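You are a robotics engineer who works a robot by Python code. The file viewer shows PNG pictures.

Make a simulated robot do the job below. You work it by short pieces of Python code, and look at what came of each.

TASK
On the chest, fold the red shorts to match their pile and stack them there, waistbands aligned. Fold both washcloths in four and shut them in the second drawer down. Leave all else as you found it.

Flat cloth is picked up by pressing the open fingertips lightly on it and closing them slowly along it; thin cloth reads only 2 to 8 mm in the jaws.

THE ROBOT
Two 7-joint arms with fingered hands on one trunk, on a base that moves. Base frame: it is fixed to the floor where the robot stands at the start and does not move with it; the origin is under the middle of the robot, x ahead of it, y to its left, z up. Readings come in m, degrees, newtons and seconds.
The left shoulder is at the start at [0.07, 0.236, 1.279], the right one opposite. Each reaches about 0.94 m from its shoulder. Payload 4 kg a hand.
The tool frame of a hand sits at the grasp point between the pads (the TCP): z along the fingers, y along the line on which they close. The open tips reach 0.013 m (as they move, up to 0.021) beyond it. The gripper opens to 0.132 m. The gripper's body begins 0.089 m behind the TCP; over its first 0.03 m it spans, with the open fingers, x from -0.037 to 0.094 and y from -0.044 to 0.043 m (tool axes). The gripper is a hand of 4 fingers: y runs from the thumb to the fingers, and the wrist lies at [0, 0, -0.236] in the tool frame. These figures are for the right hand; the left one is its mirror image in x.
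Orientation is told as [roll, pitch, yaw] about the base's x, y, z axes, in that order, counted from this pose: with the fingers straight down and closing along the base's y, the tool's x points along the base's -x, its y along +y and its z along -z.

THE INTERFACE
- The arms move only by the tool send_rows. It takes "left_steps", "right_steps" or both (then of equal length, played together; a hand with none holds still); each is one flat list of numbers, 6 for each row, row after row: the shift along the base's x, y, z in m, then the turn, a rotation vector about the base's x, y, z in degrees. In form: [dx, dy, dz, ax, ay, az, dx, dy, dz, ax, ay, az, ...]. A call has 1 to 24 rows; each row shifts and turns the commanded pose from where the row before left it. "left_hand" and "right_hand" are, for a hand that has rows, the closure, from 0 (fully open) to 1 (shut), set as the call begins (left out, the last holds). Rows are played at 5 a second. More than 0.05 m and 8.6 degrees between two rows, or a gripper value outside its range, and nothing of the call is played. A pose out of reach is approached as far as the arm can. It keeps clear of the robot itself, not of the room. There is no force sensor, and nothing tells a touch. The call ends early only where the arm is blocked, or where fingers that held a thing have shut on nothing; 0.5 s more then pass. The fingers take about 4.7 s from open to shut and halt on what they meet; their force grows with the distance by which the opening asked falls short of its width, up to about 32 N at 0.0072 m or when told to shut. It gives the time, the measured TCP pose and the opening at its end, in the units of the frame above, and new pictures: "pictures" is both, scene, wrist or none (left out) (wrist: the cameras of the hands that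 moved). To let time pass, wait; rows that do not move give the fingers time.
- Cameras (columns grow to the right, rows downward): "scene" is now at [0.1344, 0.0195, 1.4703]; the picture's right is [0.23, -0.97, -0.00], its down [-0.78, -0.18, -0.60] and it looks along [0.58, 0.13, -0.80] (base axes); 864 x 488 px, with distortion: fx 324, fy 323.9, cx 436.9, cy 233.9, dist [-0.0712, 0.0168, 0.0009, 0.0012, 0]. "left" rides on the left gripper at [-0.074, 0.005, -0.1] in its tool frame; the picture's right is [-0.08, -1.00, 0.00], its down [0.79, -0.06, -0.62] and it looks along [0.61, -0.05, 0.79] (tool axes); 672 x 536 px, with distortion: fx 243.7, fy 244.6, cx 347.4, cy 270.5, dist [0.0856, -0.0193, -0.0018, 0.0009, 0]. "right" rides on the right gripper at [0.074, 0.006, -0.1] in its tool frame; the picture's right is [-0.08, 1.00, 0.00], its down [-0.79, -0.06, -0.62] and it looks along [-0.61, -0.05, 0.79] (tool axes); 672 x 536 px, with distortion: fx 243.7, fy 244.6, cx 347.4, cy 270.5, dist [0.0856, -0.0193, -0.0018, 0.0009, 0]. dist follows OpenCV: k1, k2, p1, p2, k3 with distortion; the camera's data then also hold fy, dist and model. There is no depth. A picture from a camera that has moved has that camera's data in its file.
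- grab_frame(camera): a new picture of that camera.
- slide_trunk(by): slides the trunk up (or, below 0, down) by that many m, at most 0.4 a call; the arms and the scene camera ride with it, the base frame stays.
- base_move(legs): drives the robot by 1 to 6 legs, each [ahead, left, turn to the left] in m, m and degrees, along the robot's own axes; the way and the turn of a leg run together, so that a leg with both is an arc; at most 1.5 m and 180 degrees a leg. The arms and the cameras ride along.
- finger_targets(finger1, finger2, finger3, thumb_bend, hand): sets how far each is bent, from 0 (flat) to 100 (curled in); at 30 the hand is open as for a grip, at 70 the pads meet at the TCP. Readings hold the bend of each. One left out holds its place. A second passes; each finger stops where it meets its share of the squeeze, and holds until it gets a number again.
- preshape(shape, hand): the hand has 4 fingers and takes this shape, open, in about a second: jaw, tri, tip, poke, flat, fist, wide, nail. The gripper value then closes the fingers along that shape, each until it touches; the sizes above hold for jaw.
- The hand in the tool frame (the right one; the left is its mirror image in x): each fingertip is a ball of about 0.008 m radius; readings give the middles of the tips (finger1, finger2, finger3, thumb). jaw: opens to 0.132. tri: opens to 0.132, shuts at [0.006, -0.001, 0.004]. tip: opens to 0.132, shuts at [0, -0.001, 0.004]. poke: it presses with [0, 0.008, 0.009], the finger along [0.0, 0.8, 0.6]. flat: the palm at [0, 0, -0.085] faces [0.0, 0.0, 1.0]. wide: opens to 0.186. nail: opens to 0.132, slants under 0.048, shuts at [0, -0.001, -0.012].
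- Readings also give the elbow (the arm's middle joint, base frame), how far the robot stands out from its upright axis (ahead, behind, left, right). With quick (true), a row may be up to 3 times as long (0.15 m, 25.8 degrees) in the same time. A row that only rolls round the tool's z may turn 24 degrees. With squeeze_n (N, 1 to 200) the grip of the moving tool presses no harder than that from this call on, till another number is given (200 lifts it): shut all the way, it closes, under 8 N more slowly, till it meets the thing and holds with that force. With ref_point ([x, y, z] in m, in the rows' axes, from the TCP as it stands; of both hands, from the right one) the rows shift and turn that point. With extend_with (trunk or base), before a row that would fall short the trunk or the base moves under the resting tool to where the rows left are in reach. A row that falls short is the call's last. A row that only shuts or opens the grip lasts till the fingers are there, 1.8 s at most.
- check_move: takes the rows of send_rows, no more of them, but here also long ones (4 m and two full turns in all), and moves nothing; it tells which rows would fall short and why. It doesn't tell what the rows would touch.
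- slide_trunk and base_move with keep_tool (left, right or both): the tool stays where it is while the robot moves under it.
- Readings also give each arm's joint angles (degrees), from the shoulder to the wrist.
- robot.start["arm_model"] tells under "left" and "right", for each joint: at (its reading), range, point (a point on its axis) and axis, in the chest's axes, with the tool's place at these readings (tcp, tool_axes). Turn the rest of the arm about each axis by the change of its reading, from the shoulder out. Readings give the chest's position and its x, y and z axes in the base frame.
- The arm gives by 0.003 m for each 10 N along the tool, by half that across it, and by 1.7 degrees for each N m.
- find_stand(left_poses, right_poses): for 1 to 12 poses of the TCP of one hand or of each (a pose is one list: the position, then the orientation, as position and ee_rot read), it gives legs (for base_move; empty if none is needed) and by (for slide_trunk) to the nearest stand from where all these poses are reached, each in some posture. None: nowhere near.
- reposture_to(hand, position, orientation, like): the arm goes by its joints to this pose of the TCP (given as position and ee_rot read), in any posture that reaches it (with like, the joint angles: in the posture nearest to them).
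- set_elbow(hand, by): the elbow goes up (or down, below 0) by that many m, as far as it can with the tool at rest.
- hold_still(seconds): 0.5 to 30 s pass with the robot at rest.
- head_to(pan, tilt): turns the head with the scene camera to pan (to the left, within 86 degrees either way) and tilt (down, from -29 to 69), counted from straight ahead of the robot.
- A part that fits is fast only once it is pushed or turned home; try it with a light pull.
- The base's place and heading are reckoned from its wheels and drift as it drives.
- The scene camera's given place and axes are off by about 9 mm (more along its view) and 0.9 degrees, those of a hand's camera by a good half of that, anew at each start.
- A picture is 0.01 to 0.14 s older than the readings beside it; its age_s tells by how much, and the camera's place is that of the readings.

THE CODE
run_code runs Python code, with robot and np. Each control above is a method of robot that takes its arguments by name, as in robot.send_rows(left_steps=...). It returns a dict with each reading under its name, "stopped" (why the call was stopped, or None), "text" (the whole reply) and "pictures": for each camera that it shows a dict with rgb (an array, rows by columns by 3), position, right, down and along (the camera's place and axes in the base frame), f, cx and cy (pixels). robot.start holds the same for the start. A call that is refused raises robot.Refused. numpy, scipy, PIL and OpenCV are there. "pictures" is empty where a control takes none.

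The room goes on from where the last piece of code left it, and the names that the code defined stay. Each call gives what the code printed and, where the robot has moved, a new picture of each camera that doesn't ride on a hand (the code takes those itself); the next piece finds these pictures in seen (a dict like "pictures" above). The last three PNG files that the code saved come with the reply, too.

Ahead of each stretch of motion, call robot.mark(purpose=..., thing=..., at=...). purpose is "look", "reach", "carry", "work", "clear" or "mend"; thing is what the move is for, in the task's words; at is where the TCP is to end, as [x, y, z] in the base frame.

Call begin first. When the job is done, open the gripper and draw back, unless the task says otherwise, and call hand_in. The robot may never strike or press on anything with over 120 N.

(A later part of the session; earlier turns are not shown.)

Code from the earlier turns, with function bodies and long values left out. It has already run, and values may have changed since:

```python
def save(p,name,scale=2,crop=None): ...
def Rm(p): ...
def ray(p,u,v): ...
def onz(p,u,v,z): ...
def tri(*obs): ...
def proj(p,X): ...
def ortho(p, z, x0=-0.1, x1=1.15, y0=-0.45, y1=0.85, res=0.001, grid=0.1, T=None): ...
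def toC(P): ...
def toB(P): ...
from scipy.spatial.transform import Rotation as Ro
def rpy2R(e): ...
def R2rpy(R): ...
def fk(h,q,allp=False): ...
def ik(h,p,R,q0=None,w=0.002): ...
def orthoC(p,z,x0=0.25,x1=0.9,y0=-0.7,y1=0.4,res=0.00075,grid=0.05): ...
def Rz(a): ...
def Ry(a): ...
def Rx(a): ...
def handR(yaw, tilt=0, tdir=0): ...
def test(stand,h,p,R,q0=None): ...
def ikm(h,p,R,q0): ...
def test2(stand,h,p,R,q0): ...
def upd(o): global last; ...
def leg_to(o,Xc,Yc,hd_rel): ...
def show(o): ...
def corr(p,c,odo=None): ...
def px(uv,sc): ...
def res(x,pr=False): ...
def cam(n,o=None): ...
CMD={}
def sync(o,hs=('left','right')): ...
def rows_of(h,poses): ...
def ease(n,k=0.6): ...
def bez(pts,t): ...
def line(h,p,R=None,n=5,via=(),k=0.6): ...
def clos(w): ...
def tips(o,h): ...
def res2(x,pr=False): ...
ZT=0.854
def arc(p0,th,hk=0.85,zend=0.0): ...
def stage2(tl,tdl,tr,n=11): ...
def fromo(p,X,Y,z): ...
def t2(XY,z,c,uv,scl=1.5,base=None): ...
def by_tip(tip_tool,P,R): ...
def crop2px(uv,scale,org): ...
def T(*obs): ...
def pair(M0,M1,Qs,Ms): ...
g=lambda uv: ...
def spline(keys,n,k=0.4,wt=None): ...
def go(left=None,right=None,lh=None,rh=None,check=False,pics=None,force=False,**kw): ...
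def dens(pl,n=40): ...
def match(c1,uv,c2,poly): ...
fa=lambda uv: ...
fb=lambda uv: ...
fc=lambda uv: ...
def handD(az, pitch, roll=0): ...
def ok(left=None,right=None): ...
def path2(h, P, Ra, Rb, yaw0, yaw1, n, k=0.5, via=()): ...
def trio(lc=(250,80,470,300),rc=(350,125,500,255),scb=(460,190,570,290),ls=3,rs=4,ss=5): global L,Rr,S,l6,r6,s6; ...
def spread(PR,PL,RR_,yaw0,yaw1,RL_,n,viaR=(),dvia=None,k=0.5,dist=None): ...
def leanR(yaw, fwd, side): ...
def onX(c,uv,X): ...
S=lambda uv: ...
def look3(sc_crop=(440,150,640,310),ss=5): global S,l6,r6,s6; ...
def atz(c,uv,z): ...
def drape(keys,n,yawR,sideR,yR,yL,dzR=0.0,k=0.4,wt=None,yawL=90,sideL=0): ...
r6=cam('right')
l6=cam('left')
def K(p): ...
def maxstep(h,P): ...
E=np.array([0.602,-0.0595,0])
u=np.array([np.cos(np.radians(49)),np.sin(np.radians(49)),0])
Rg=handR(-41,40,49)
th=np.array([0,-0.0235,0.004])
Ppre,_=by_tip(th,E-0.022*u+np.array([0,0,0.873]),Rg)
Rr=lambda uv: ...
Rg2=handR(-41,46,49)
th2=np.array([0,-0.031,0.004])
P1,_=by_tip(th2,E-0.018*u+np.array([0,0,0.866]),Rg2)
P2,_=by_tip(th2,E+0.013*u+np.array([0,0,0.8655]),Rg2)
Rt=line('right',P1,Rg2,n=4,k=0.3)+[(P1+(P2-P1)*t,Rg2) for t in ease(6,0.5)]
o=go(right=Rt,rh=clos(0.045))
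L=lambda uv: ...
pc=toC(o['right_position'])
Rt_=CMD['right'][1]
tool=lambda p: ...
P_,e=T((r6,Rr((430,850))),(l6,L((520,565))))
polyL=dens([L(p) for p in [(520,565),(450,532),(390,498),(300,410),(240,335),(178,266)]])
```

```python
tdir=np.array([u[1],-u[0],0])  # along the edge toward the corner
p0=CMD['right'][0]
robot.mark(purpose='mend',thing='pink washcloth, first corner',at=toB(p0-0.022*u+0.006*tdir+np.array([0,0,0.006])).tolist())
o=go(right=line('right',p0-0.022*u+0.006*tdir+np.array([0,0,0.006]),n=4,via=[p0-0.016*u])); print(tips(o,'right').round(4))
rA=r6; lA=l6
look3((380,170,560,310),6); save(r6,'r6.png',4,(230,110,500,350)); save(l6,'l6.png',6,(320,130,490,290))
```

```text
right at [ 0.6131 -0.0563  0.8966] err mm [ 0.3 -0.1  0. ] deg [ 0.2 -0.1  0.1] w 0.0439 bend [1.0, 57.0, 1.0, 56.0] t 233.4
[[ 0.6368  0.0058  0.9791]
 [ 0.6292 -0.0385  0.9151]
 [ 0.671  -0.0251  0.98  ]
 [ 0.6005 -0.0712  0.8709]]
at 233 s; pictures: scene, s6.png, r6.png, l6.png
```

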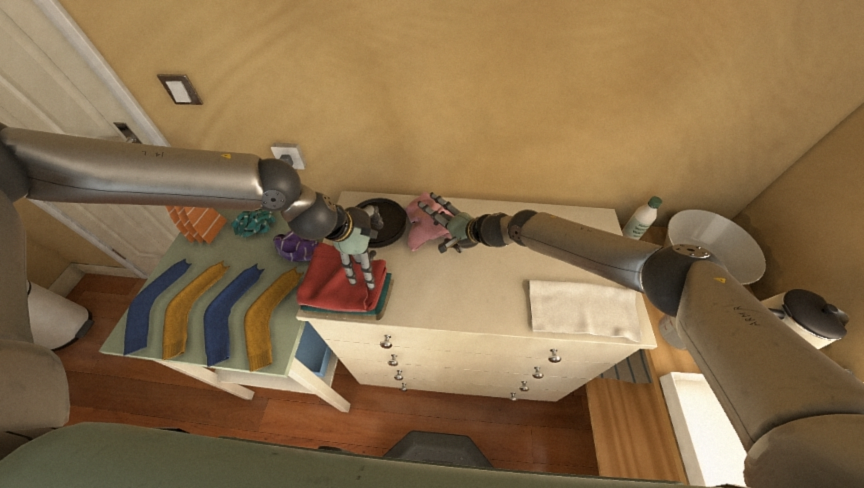

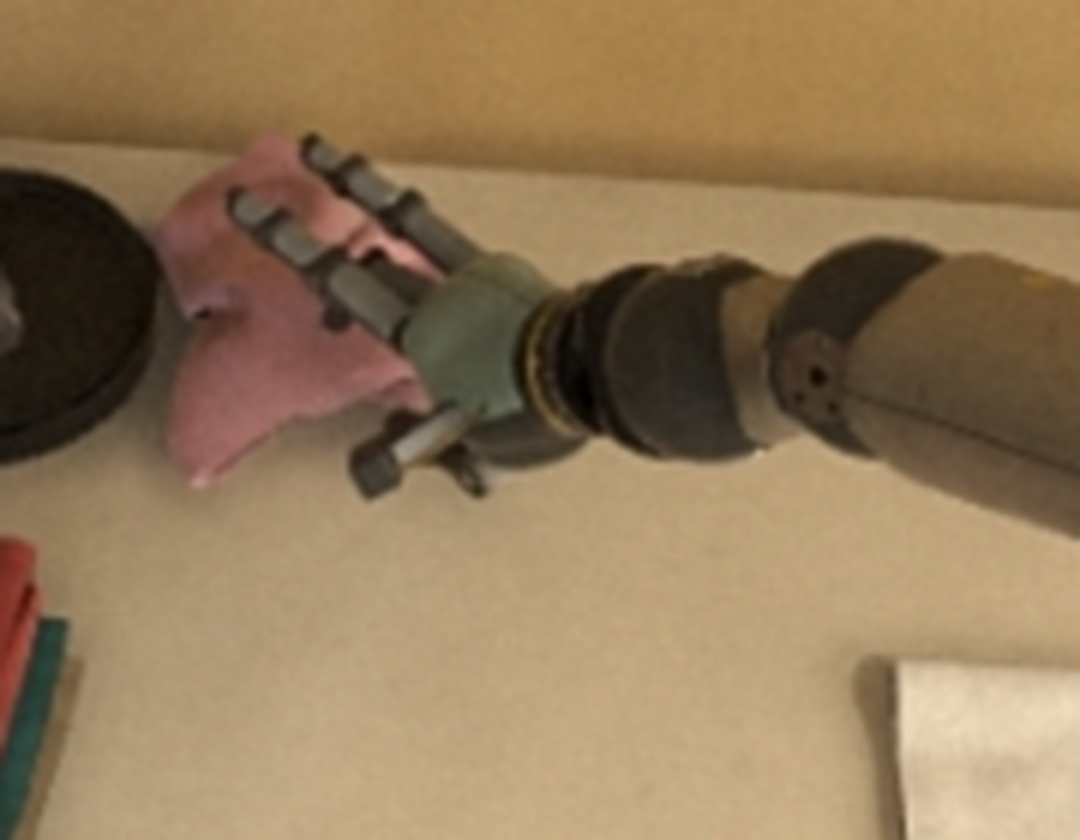

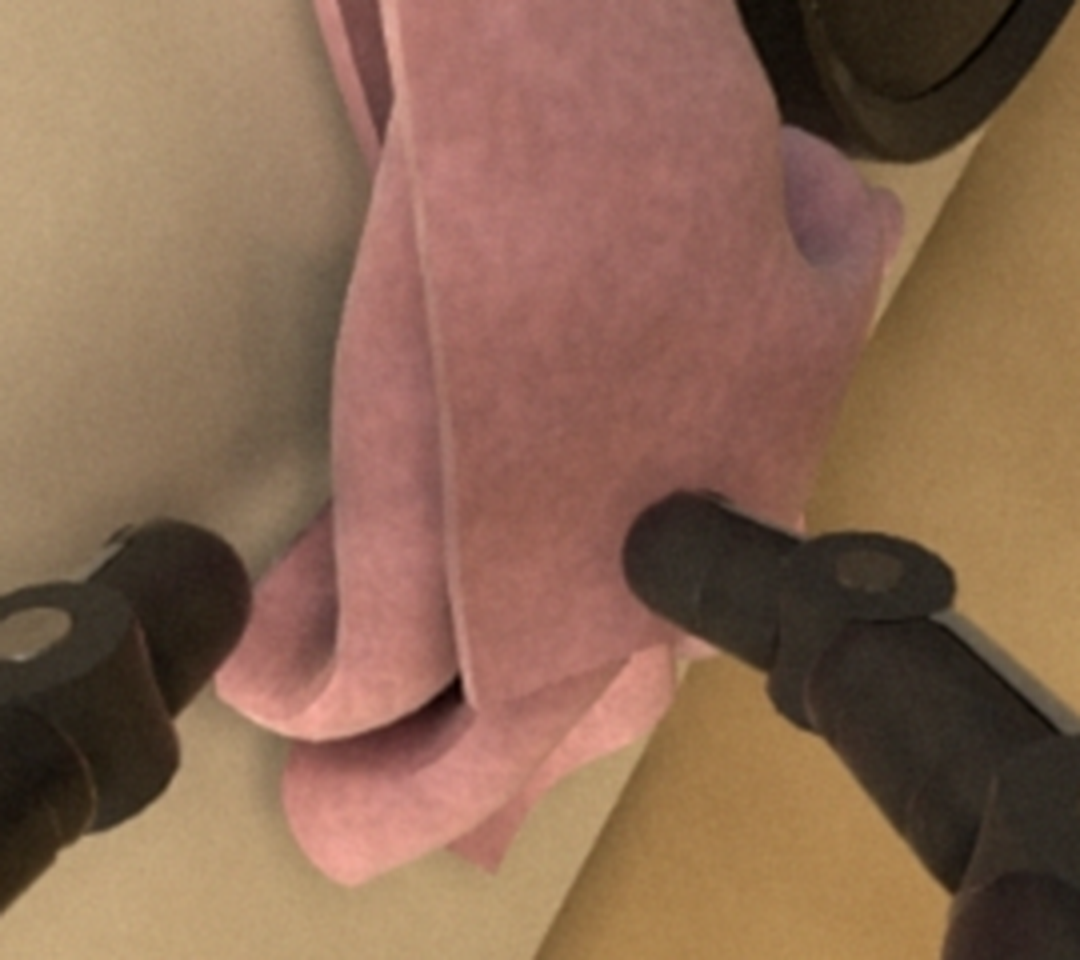

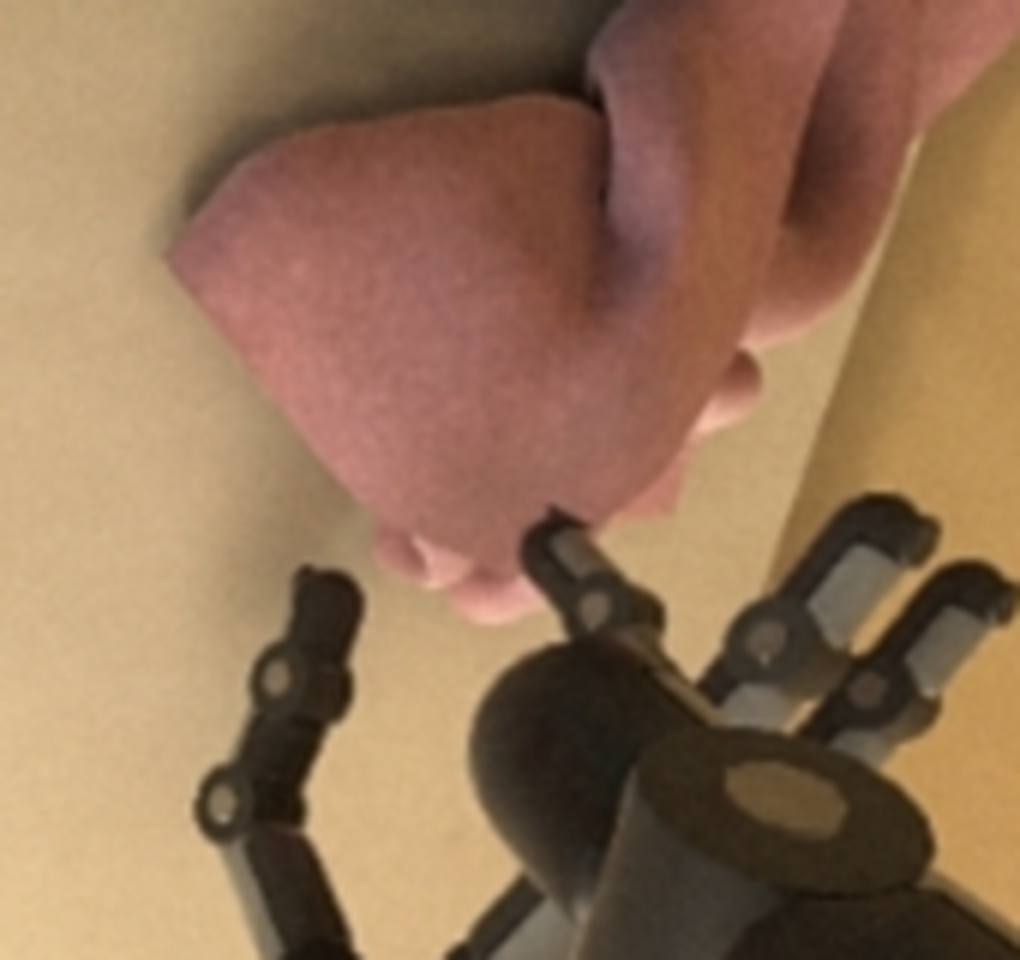

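```python
print('W',T((r6,Rr((497,873))),(l6,L((676,513)))))
print([atz(r6,Rr(q),ZT+0.004) for q in [(497,873),(452,845),(520,820),(540,795)]])
print([atz(l6,L(q),ZT+0.004) for q in [(676,513),(622,519),(690,450)]])
print('fold2 end',T((r6,Rr((345,884))),(l6,L((495,622)))))
print('P',T((r6,Rr((475,705))),(l6,L((505,575)))))
save(r6,'r7.png',10,(280,250,420,345)); save(l6,'l7.png',12,(385,175,465,245))
```

```text
W (array([ 0.7283, -0.1033,  0.8579]), [0.0014, 0.0014])
[array([ 0.731, -0.104,  0.858]), array([ 0.707, -0.1  ,  0.858]), array([ 0.729, -0.09 ,  0.858]), array([ 0.732, -0.083,  0.858])]
[array([ 0.726, -0.101,  0.858]), array([ 0.705, -0.095,  0.858]), array([ 0.725, -0.079,  0.858])]
fold2 end (array([ 0.6562, -0.1041,  0.8701]), [0.003, 0.003])
P (array([ 0.6391, -0.0664,  0.8884]), [0.0024, 0.0024])
at 233 s; pictures: r7.png, l7.png
```

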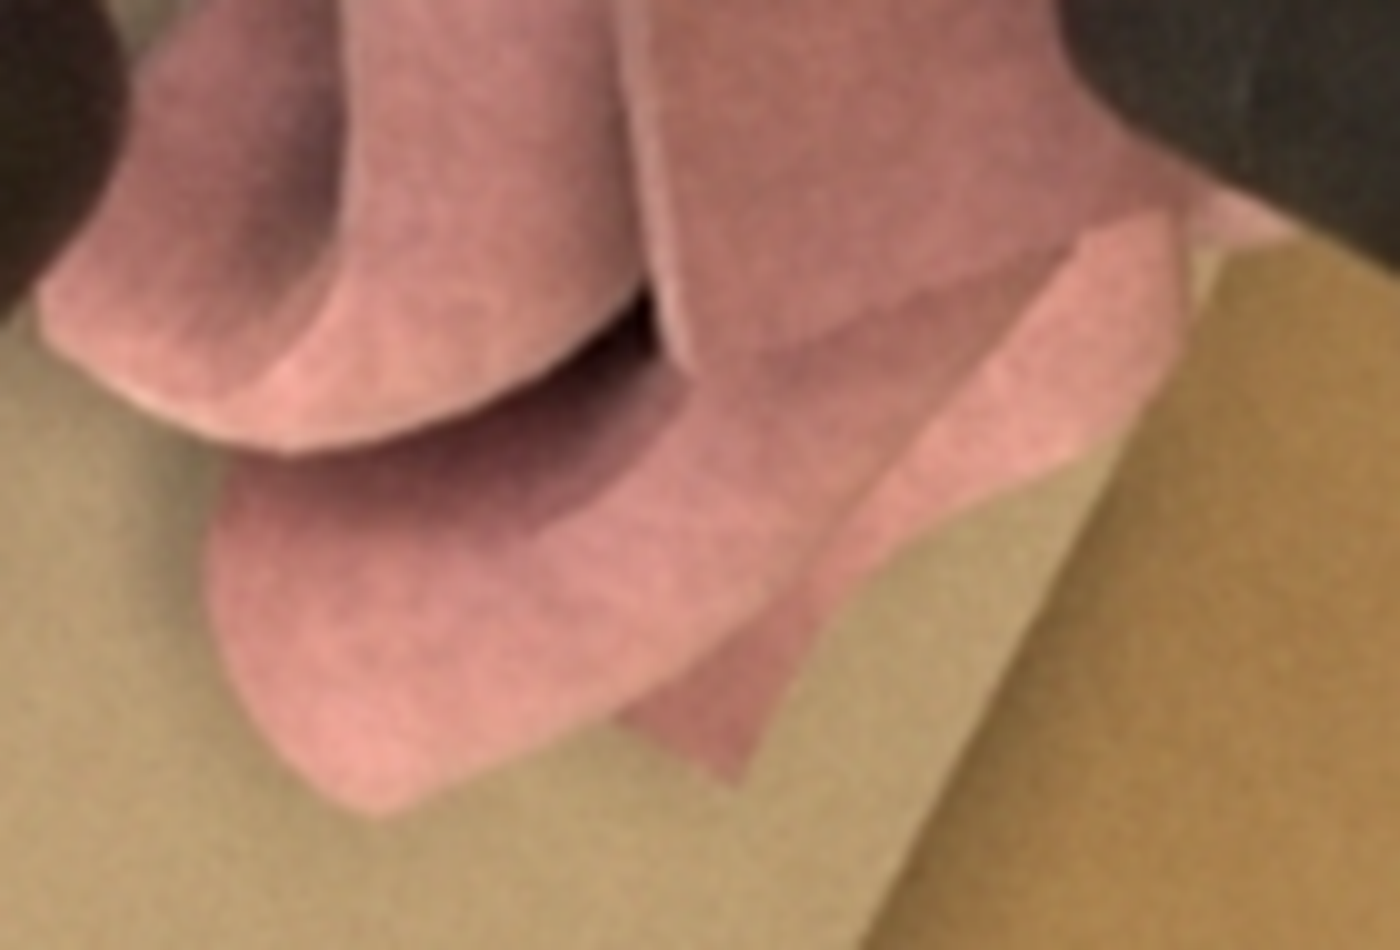

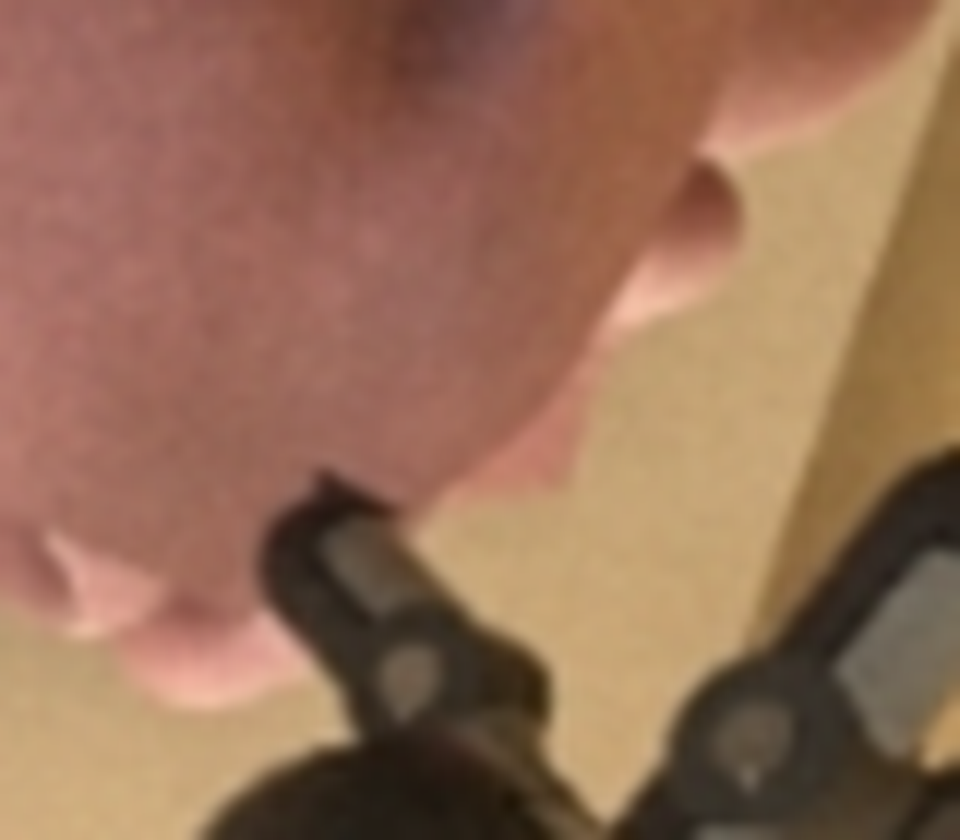

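```python
Rg3=handR(-41,38,49); fg=np.array([0,0.0205,0.005]); F=np.array([0.640,-0.0386,0])
wp=[F+[0,0,0.912],F+[0,0,0.904],F-0.001*u+[0,0,0.899],F-0.005*u+[0,0,0.898],F-0.012*u+[0,0,0.897],F-0.020*u+[0,0,0.895],F-0.027*u+[0,0,0.894],F-0.031*u+[0,0,0.893]]
P0,_=by_tip(fg,wp[0],Rg3)
Rt=line('right',P0,Rg3,n=4,k=0.4)+[by_tip(fg,w,Rg3) for w in wp[1:]]
print([ (p+R@np.array([0,-0.0225,0.004])).round(3) for p,R in Rt[3::3]])
robot.mark(purpose='reach',thing='pink washcloth, first corner',at=toB(Rt[-1][0]).tolist())
o=go(right=Rt,rh=clos(0.025)); print(tips(o,'right').round(4))
look3((380,170,560,310),6); save(r6,'r6.png',4,(230,110,500,350)); save(l6,'l6.png',6,(320,130,490,290))
```

```text
[array([ 0.617, -0.065,  0.886]), array([ 0.614, -0.068,  0.872]), array([ 0.6  , -0.085,  0.868])]
right at [ 0.607  -0.0769  0.8845] err mm [-0.  -0.4  0.2] deg [0.1 0.1 0.2] w 0.0252 bend [1.0, 62.0, 2.0, 62.0] t 235.9
[[ 0.6378 -0.0064  0.9573]
 [ 0.6199 -0.0619  0.8935]
 [ 0.6724 -0.0373  0.9547]
 [ 0.5968 -0.0889  0.8685]]
at 236 s; pictures: scene, s6.png, r6.png, l6.png
```

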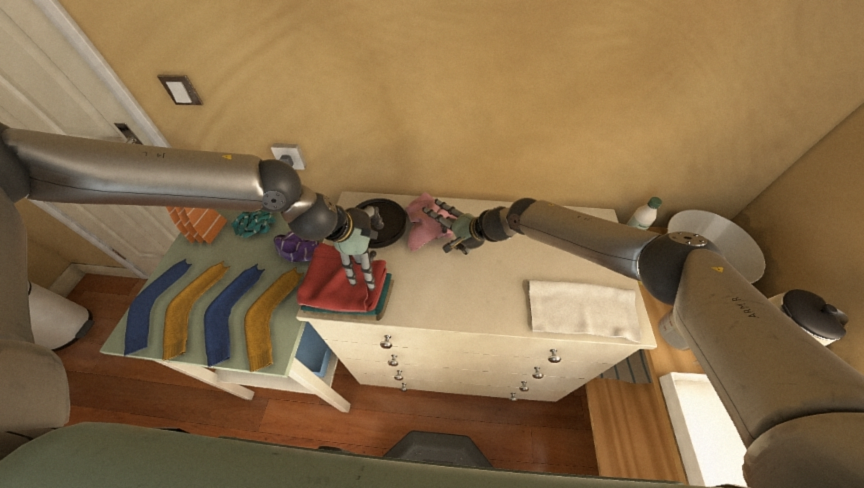

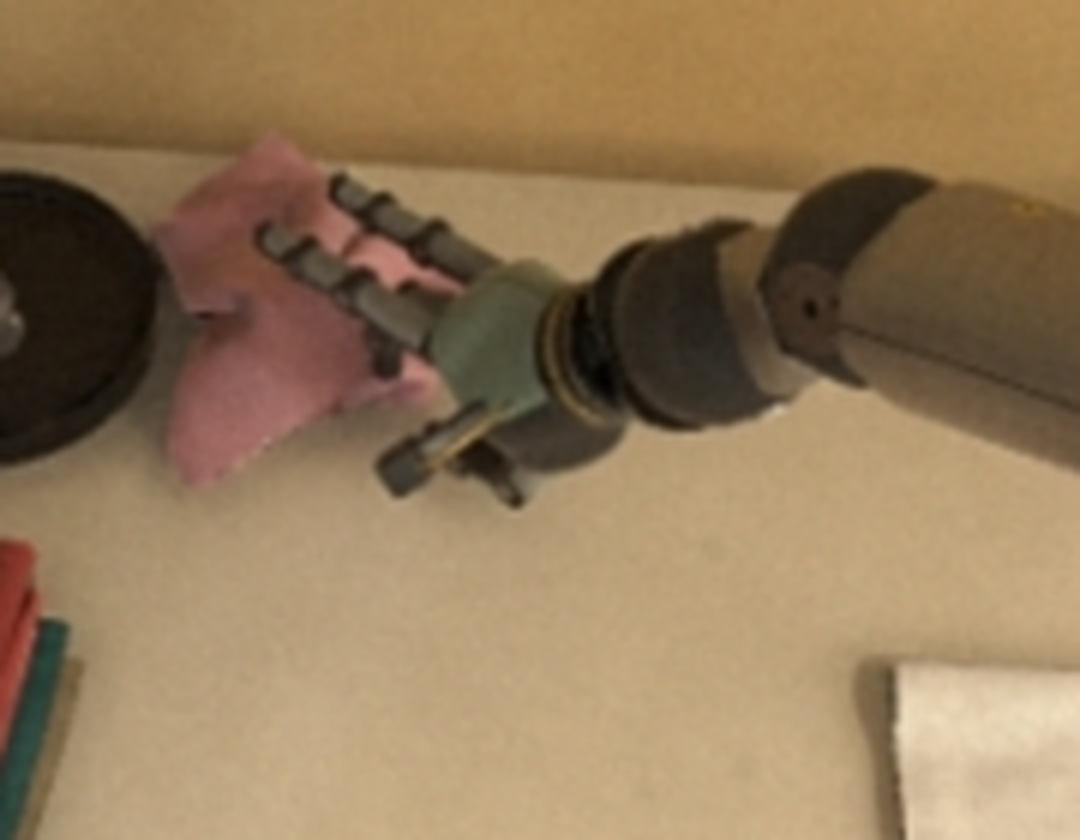

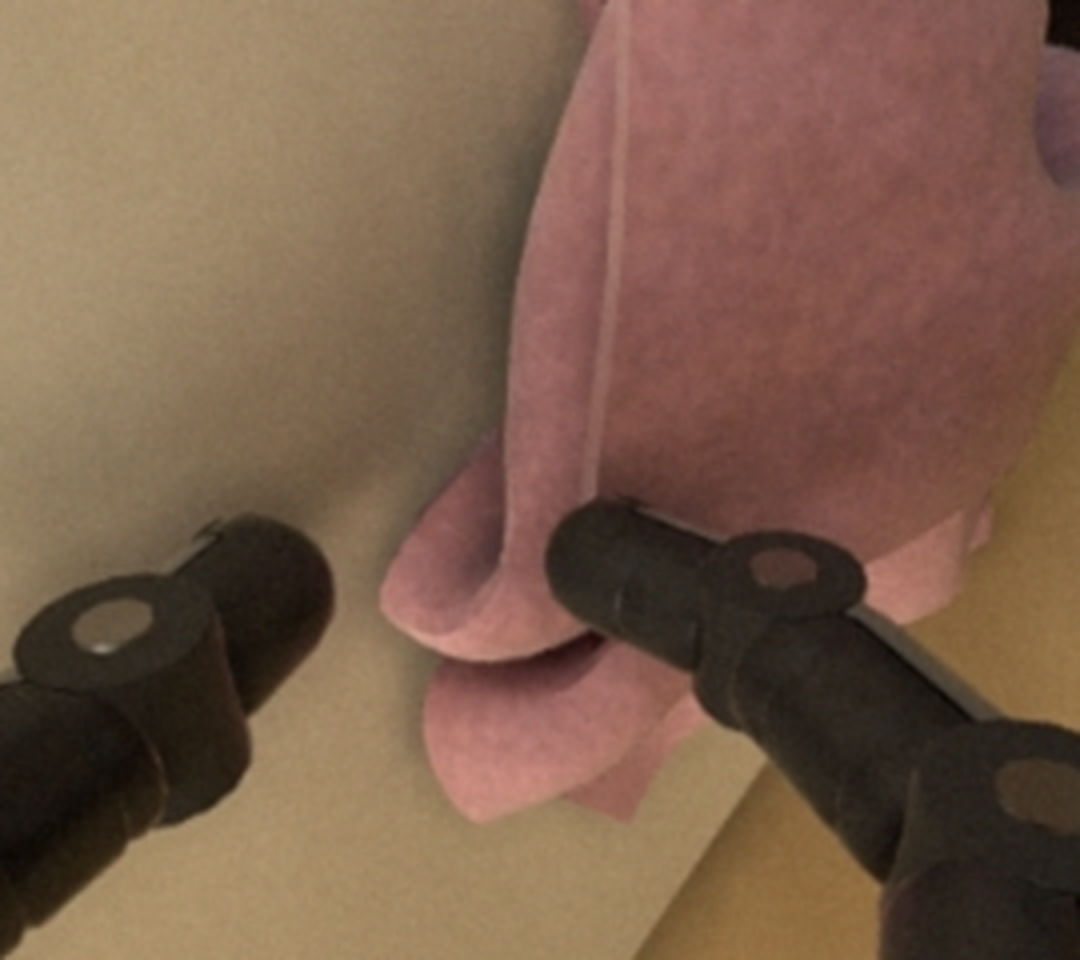

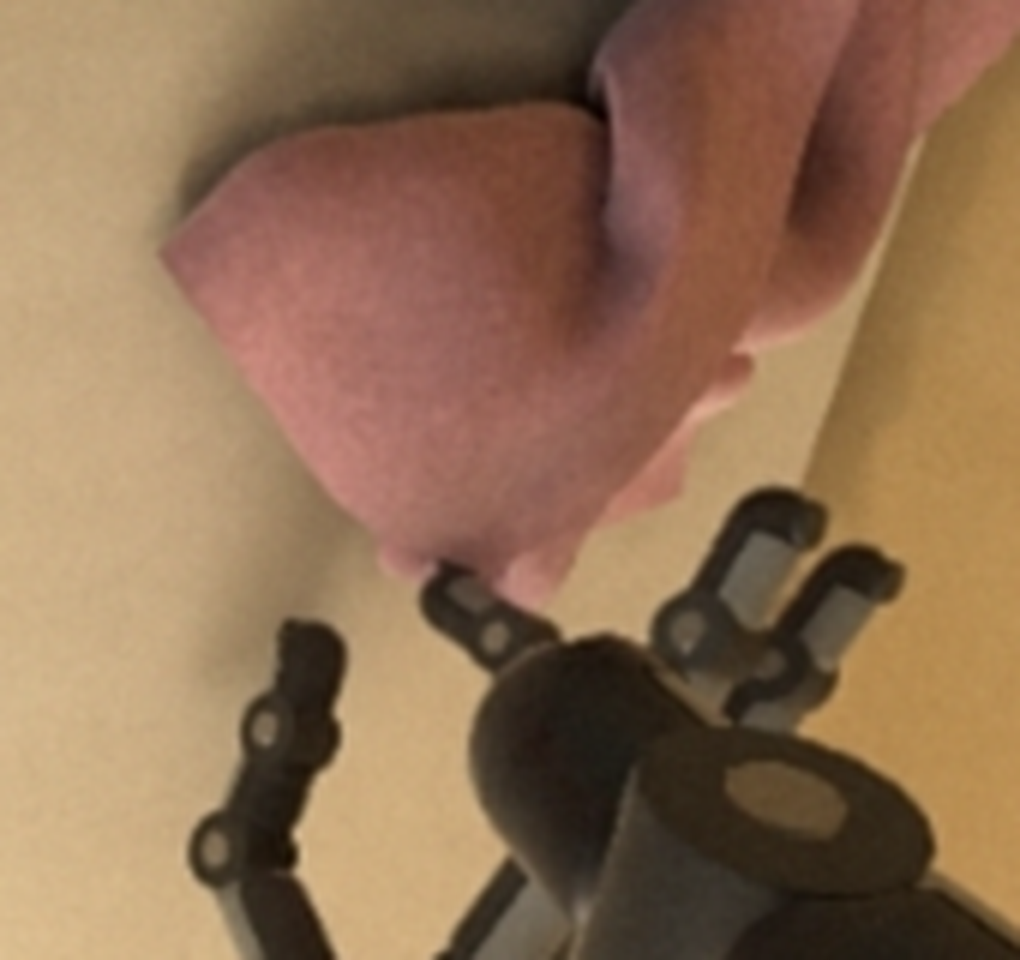

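```python
polyL=dens([L(p) for p in [(430,565),(385,535),(335,490),(300,445),(230,350),(162,255)]])
for q in [(592,490),(602,380),(612,260),(622,20)]: print(q,match(r6,Rr(q),l6,polyL))
print('fold end',T((r6,Rr((383,600))),(l6,L((382,562)))))
```

```text
(592, 490) []
(602, 380) [[0.608, -0.046, 0.888]]
(612, 260) [[0.599, -0.037, 0.888]]
(622, 20) [[0.586, -0.021, 0.885]]
fold end (array([ 0.6287, -0.0834,  0.8507]), [0.0026, 0.0026])
at 236 s; pictures: none, as the robot has not moved
```

```python
E2=np.array([0.620,-0.0575,0]); u=np.array([np.cos(np.radians(45)),np.sin(np.radians(45)),0])
Rg4=handR(-45,42,45); th2=np.array([0,-0.031,0.004])
wp=[E2-0.036*u+[0,0,0.876],E2-0.028*u+[0,0,0.887],E2-0.019*u+[0,0,0.895],E2-0.012*u+[0,0,0.897],E2-0.009*u+[0,0,0.892],E2-0.008*u+[0,0,0.885],E2-0.007*u+[0,0,0.878],E2-0.005*u+[0,0,0.874]]
R_0=CMD['right'][1]; w=Ro.from_matrix(Rg4@R_0.T).as_rotvec()
Rt=[by_tip(th2,q,Ro.from_rotvec(w*min(1,(i+1)/3)).as_matrix()@R_0) for i,q in enumerate(wp)]
o=go(right=Rt,rh=clos(0.045)); print(tips(o,'right').round(4))
look3((380,170,560,310),6); save(r6,'r6.png',4,(230,110,500,350)); save(l6,'l6.png',6,(320,130,490,290))
```

```text
right at [ 0.6306 -0.0465  0.8969] err mm [-0.3  0.1 -0.8] deg [-0.   0.1  0. ] w 0.0445 bend [1.0, 57.0, 2.0, 56.0] t 237.8
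[[ 0.6628  0.0179  0.9745]
 [ 0.649  -0.0278  0.913 ]
 [ 0.6952 -0.0153  0.9719]
 [ 0.6153 -0.062   0.8738]]
at 238 s; pictures: scene, s6.png, r6.png, l6.png
```

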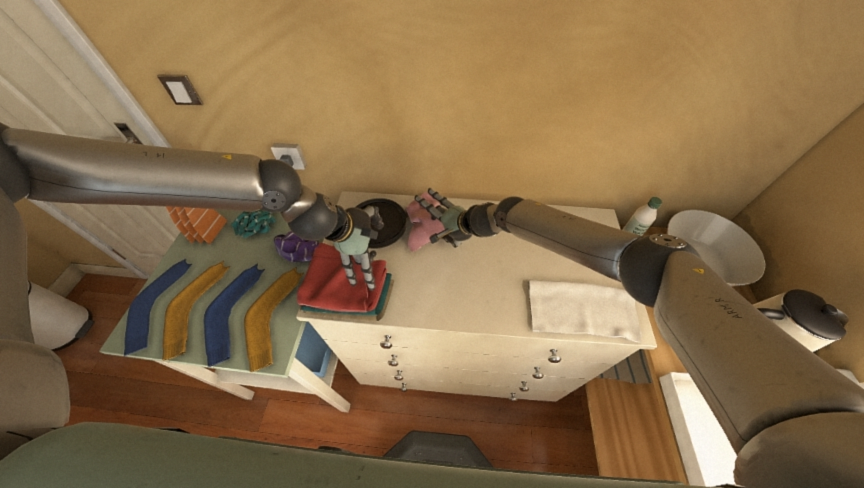

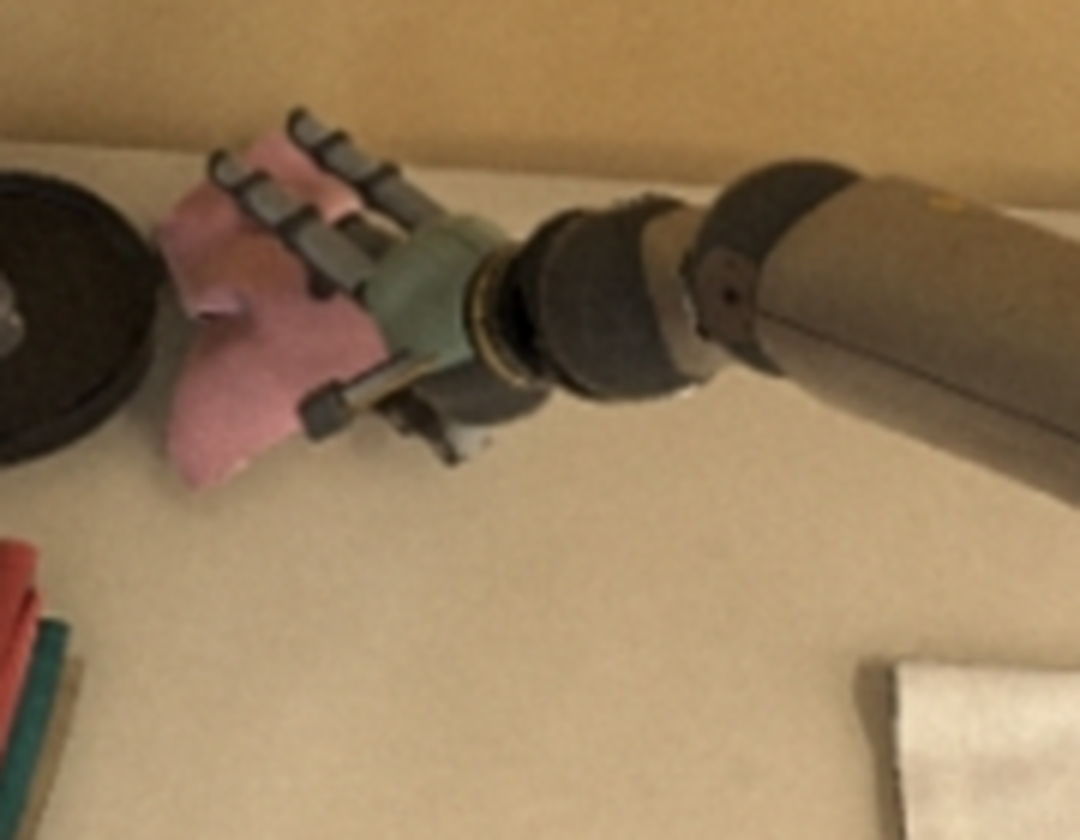

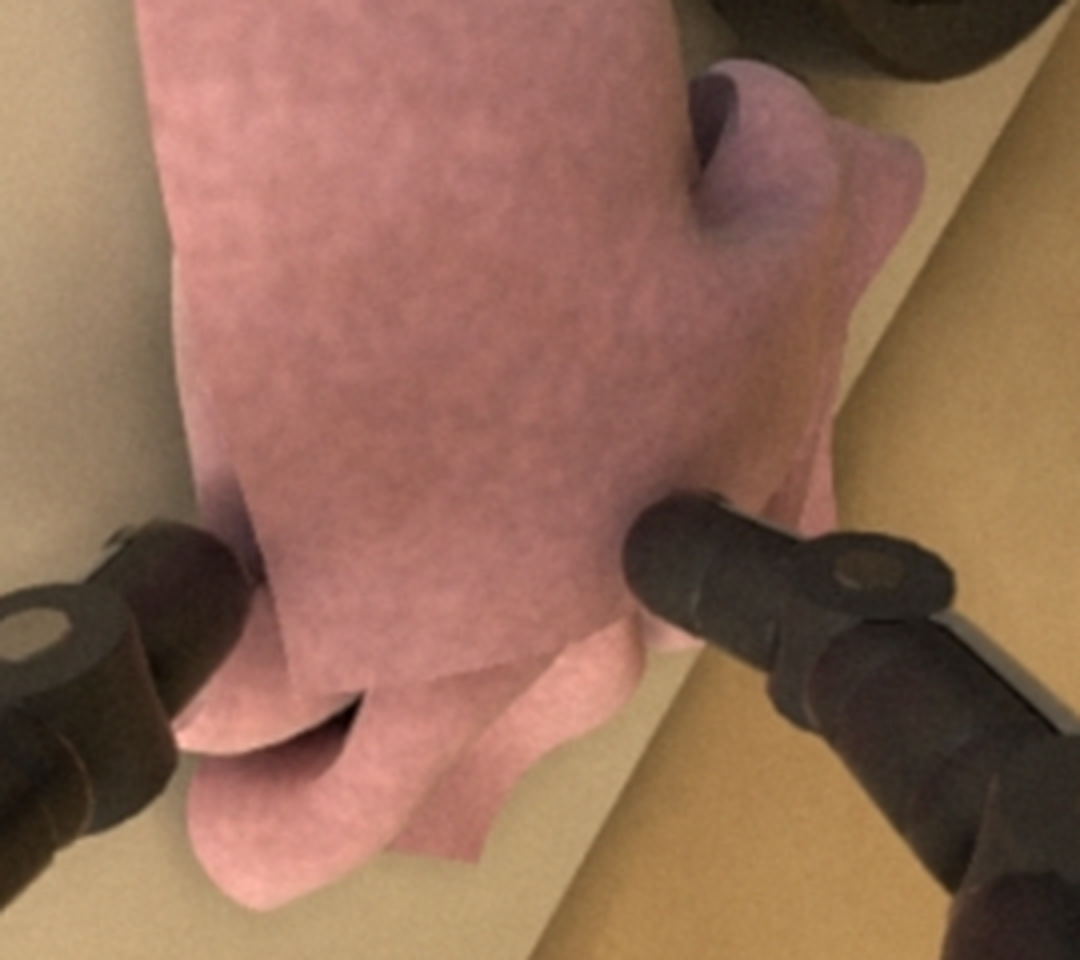

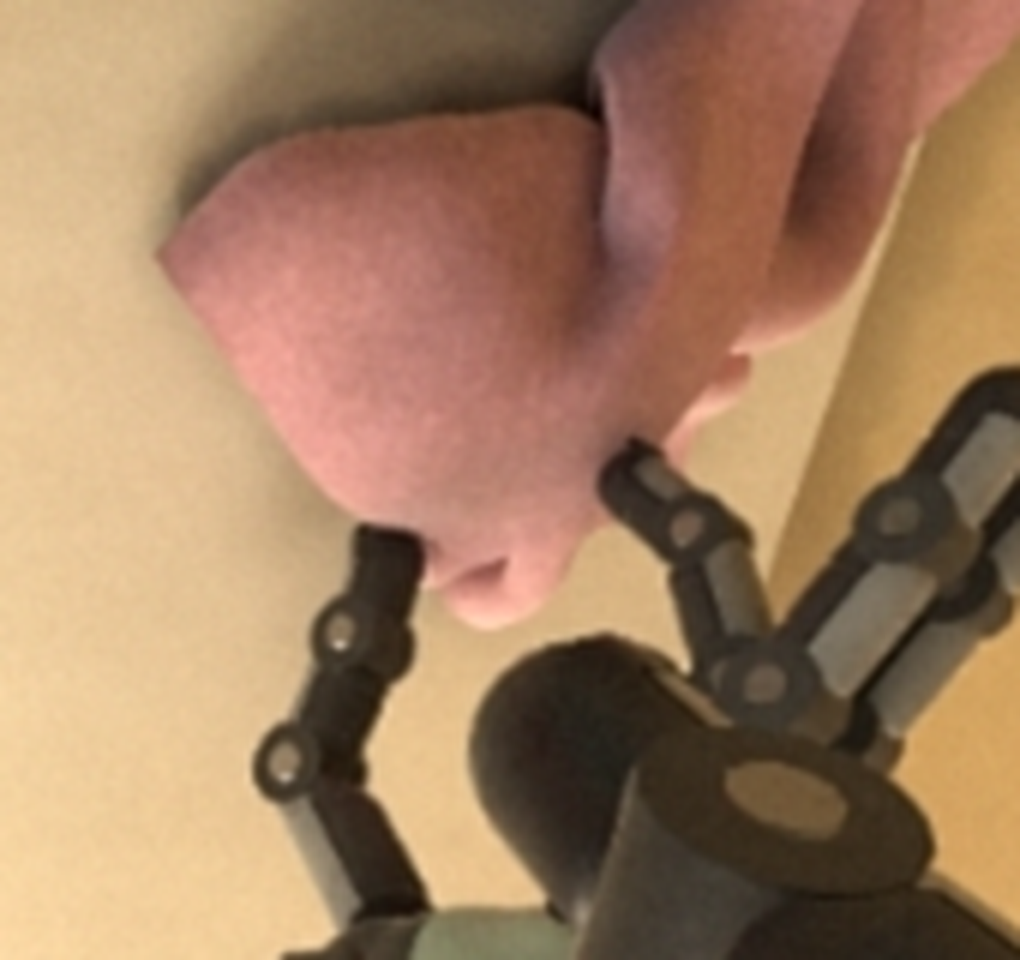

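```python
polyL=dens([L(p) for p in [(450,548),(420,532),(360,518),(320,485),(280,430),(225,340),(160,257)]])
for q in [(295,685),(270,580),(240,480),(205,360),(172,235),(145,60)]: print(q,match(r6,Rr(q),l6,polyL))
for z in (0.878,0.882,0.886): print(z,[ (atz(r6,Rr(q),z)-E2)[:2]@u[:2] for q in [(295,685),(270,580),(240,480)]])
save(r6,'r7.png',12,(250,210,340,305)); save(l6,'l7.png',16,(365,195,425,245))
```

```text
(295, 685) []
(270, 580) [[0.623, -0.055, 0.877]]
(240, 480) [[0.612, -0.046, 0.879]]
(205, 360) [[0.6, -0.036, 0.882]]
(172, 235) [[0.591, -0.028, 0.883]]
(145, 60) [[0.582, -0.018, 0.885]]
0.878 [np.float64(0.003889087296526022), np.float64(0.003889087296526015), np.float64(0.0024748737341529128)]
0.882 [np.float64(0.001767766952966376), np.float64(0.0017677669529663701), np.float64(0.0010606601717798158)]
0.886 [np.float64(-0.00035355339059326806), np.float64(-0.00035355339059327435), np.float64(-0.00035355339059328064)]
at 238 s; pictures: r7.png, l7.png
```

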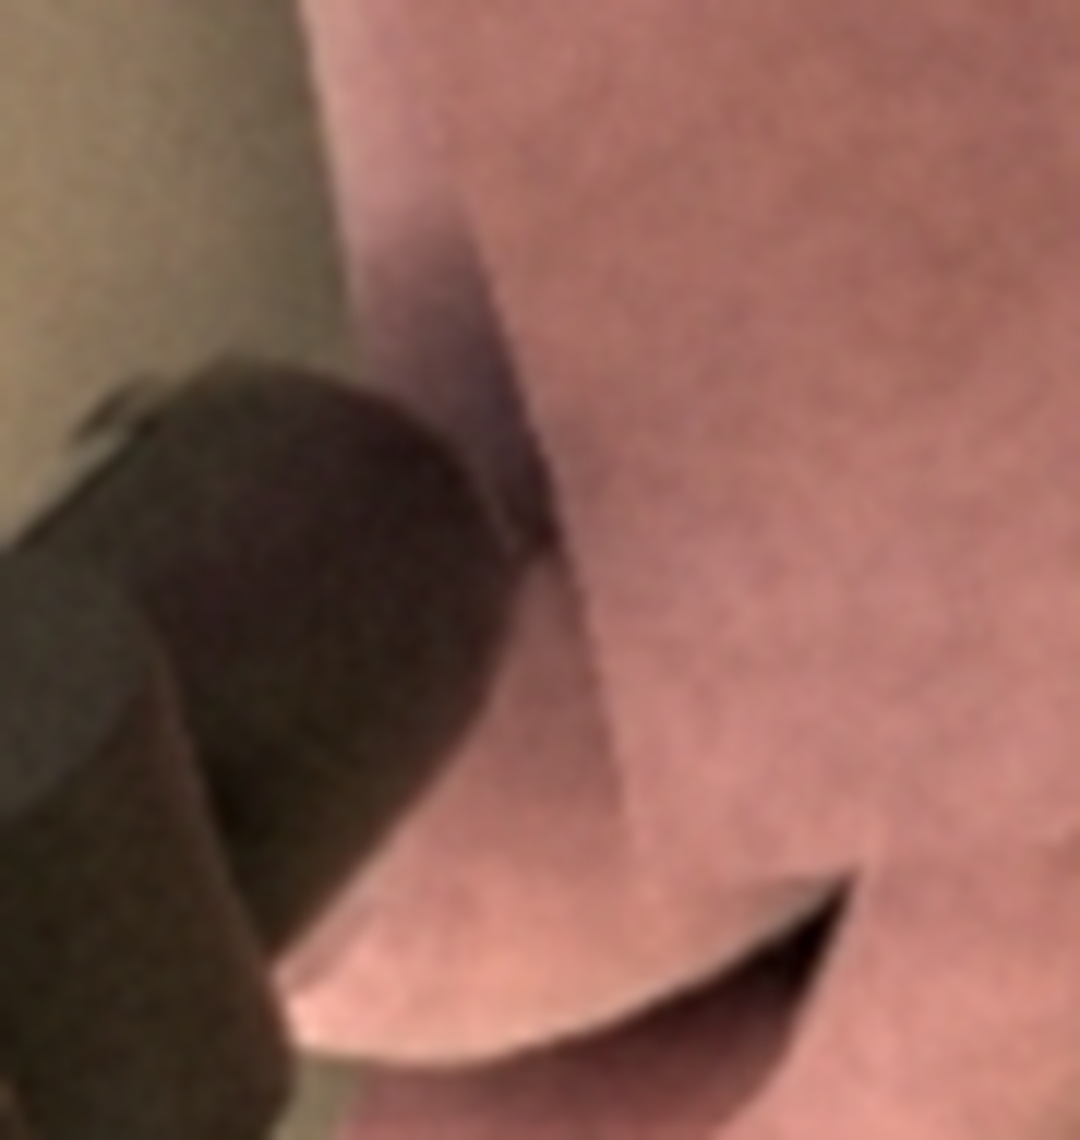

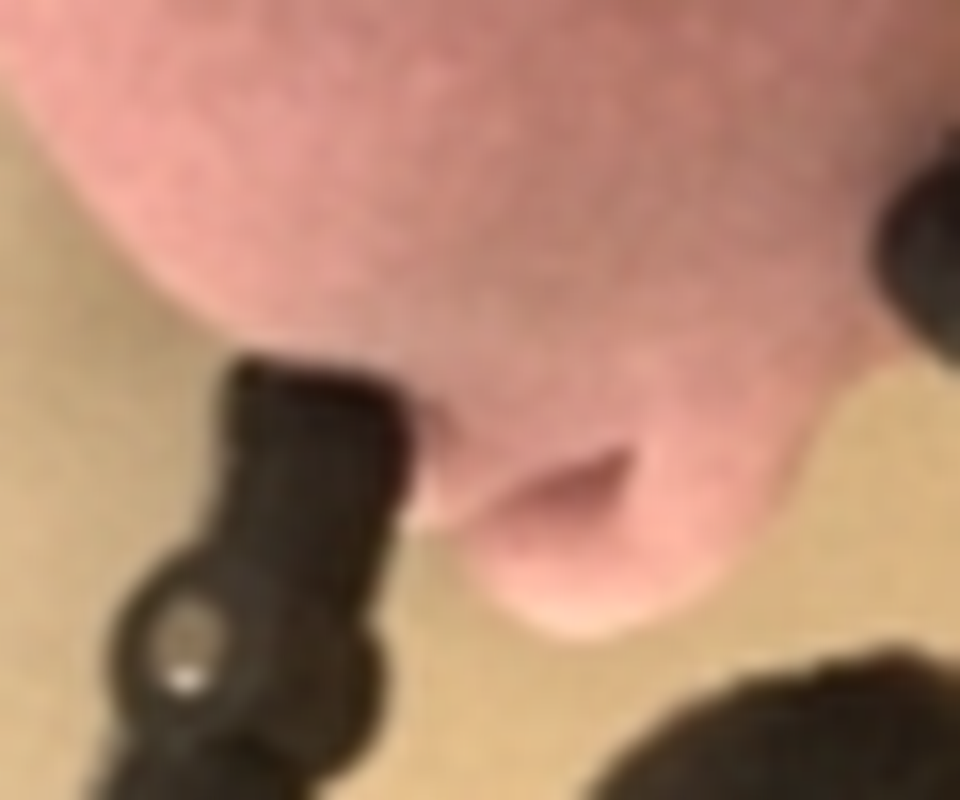

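```python
wp=[E2-0.0055*u+[0,0,0.870],E2-0.005*u+[0,0,0.8675],E2-0.002*u+[0,0,0.867],E2+0.003*u+[0,0,0.867],E2+0.008*u+[0,0,0.8675],E2+0.011*u+[0,0,0.868]]
Rt=[by_tip(th2,q,Rg4) for q in wp]
o=go(right=Rt); print(tips(o,'right').round(4))
look3((380,170,560,310),6); save(r6,'r6.png',4,(230,110,500,350)); save(l6,'l6.png',6,(320,130,490,290))
```

```text
right at [ 0.6423 -0.035   0.8915] err mm [ 0.1  0.4 -0.2] deg [-0.   0.1  0. ] w 0.0445 bend [1.0, 57.0, 2.0, 56.0] t 239.6
[[ 0.6746  0.0295  0.9691]
 [ 0.6608 -0.0162  0.9076]
 [ 0.707  -0.0037  0.9665]
 [ 0.6271 -0.0504  0.8684]]
at 240 s; pictures: scene, s6.png, r6.png, l6.png
```

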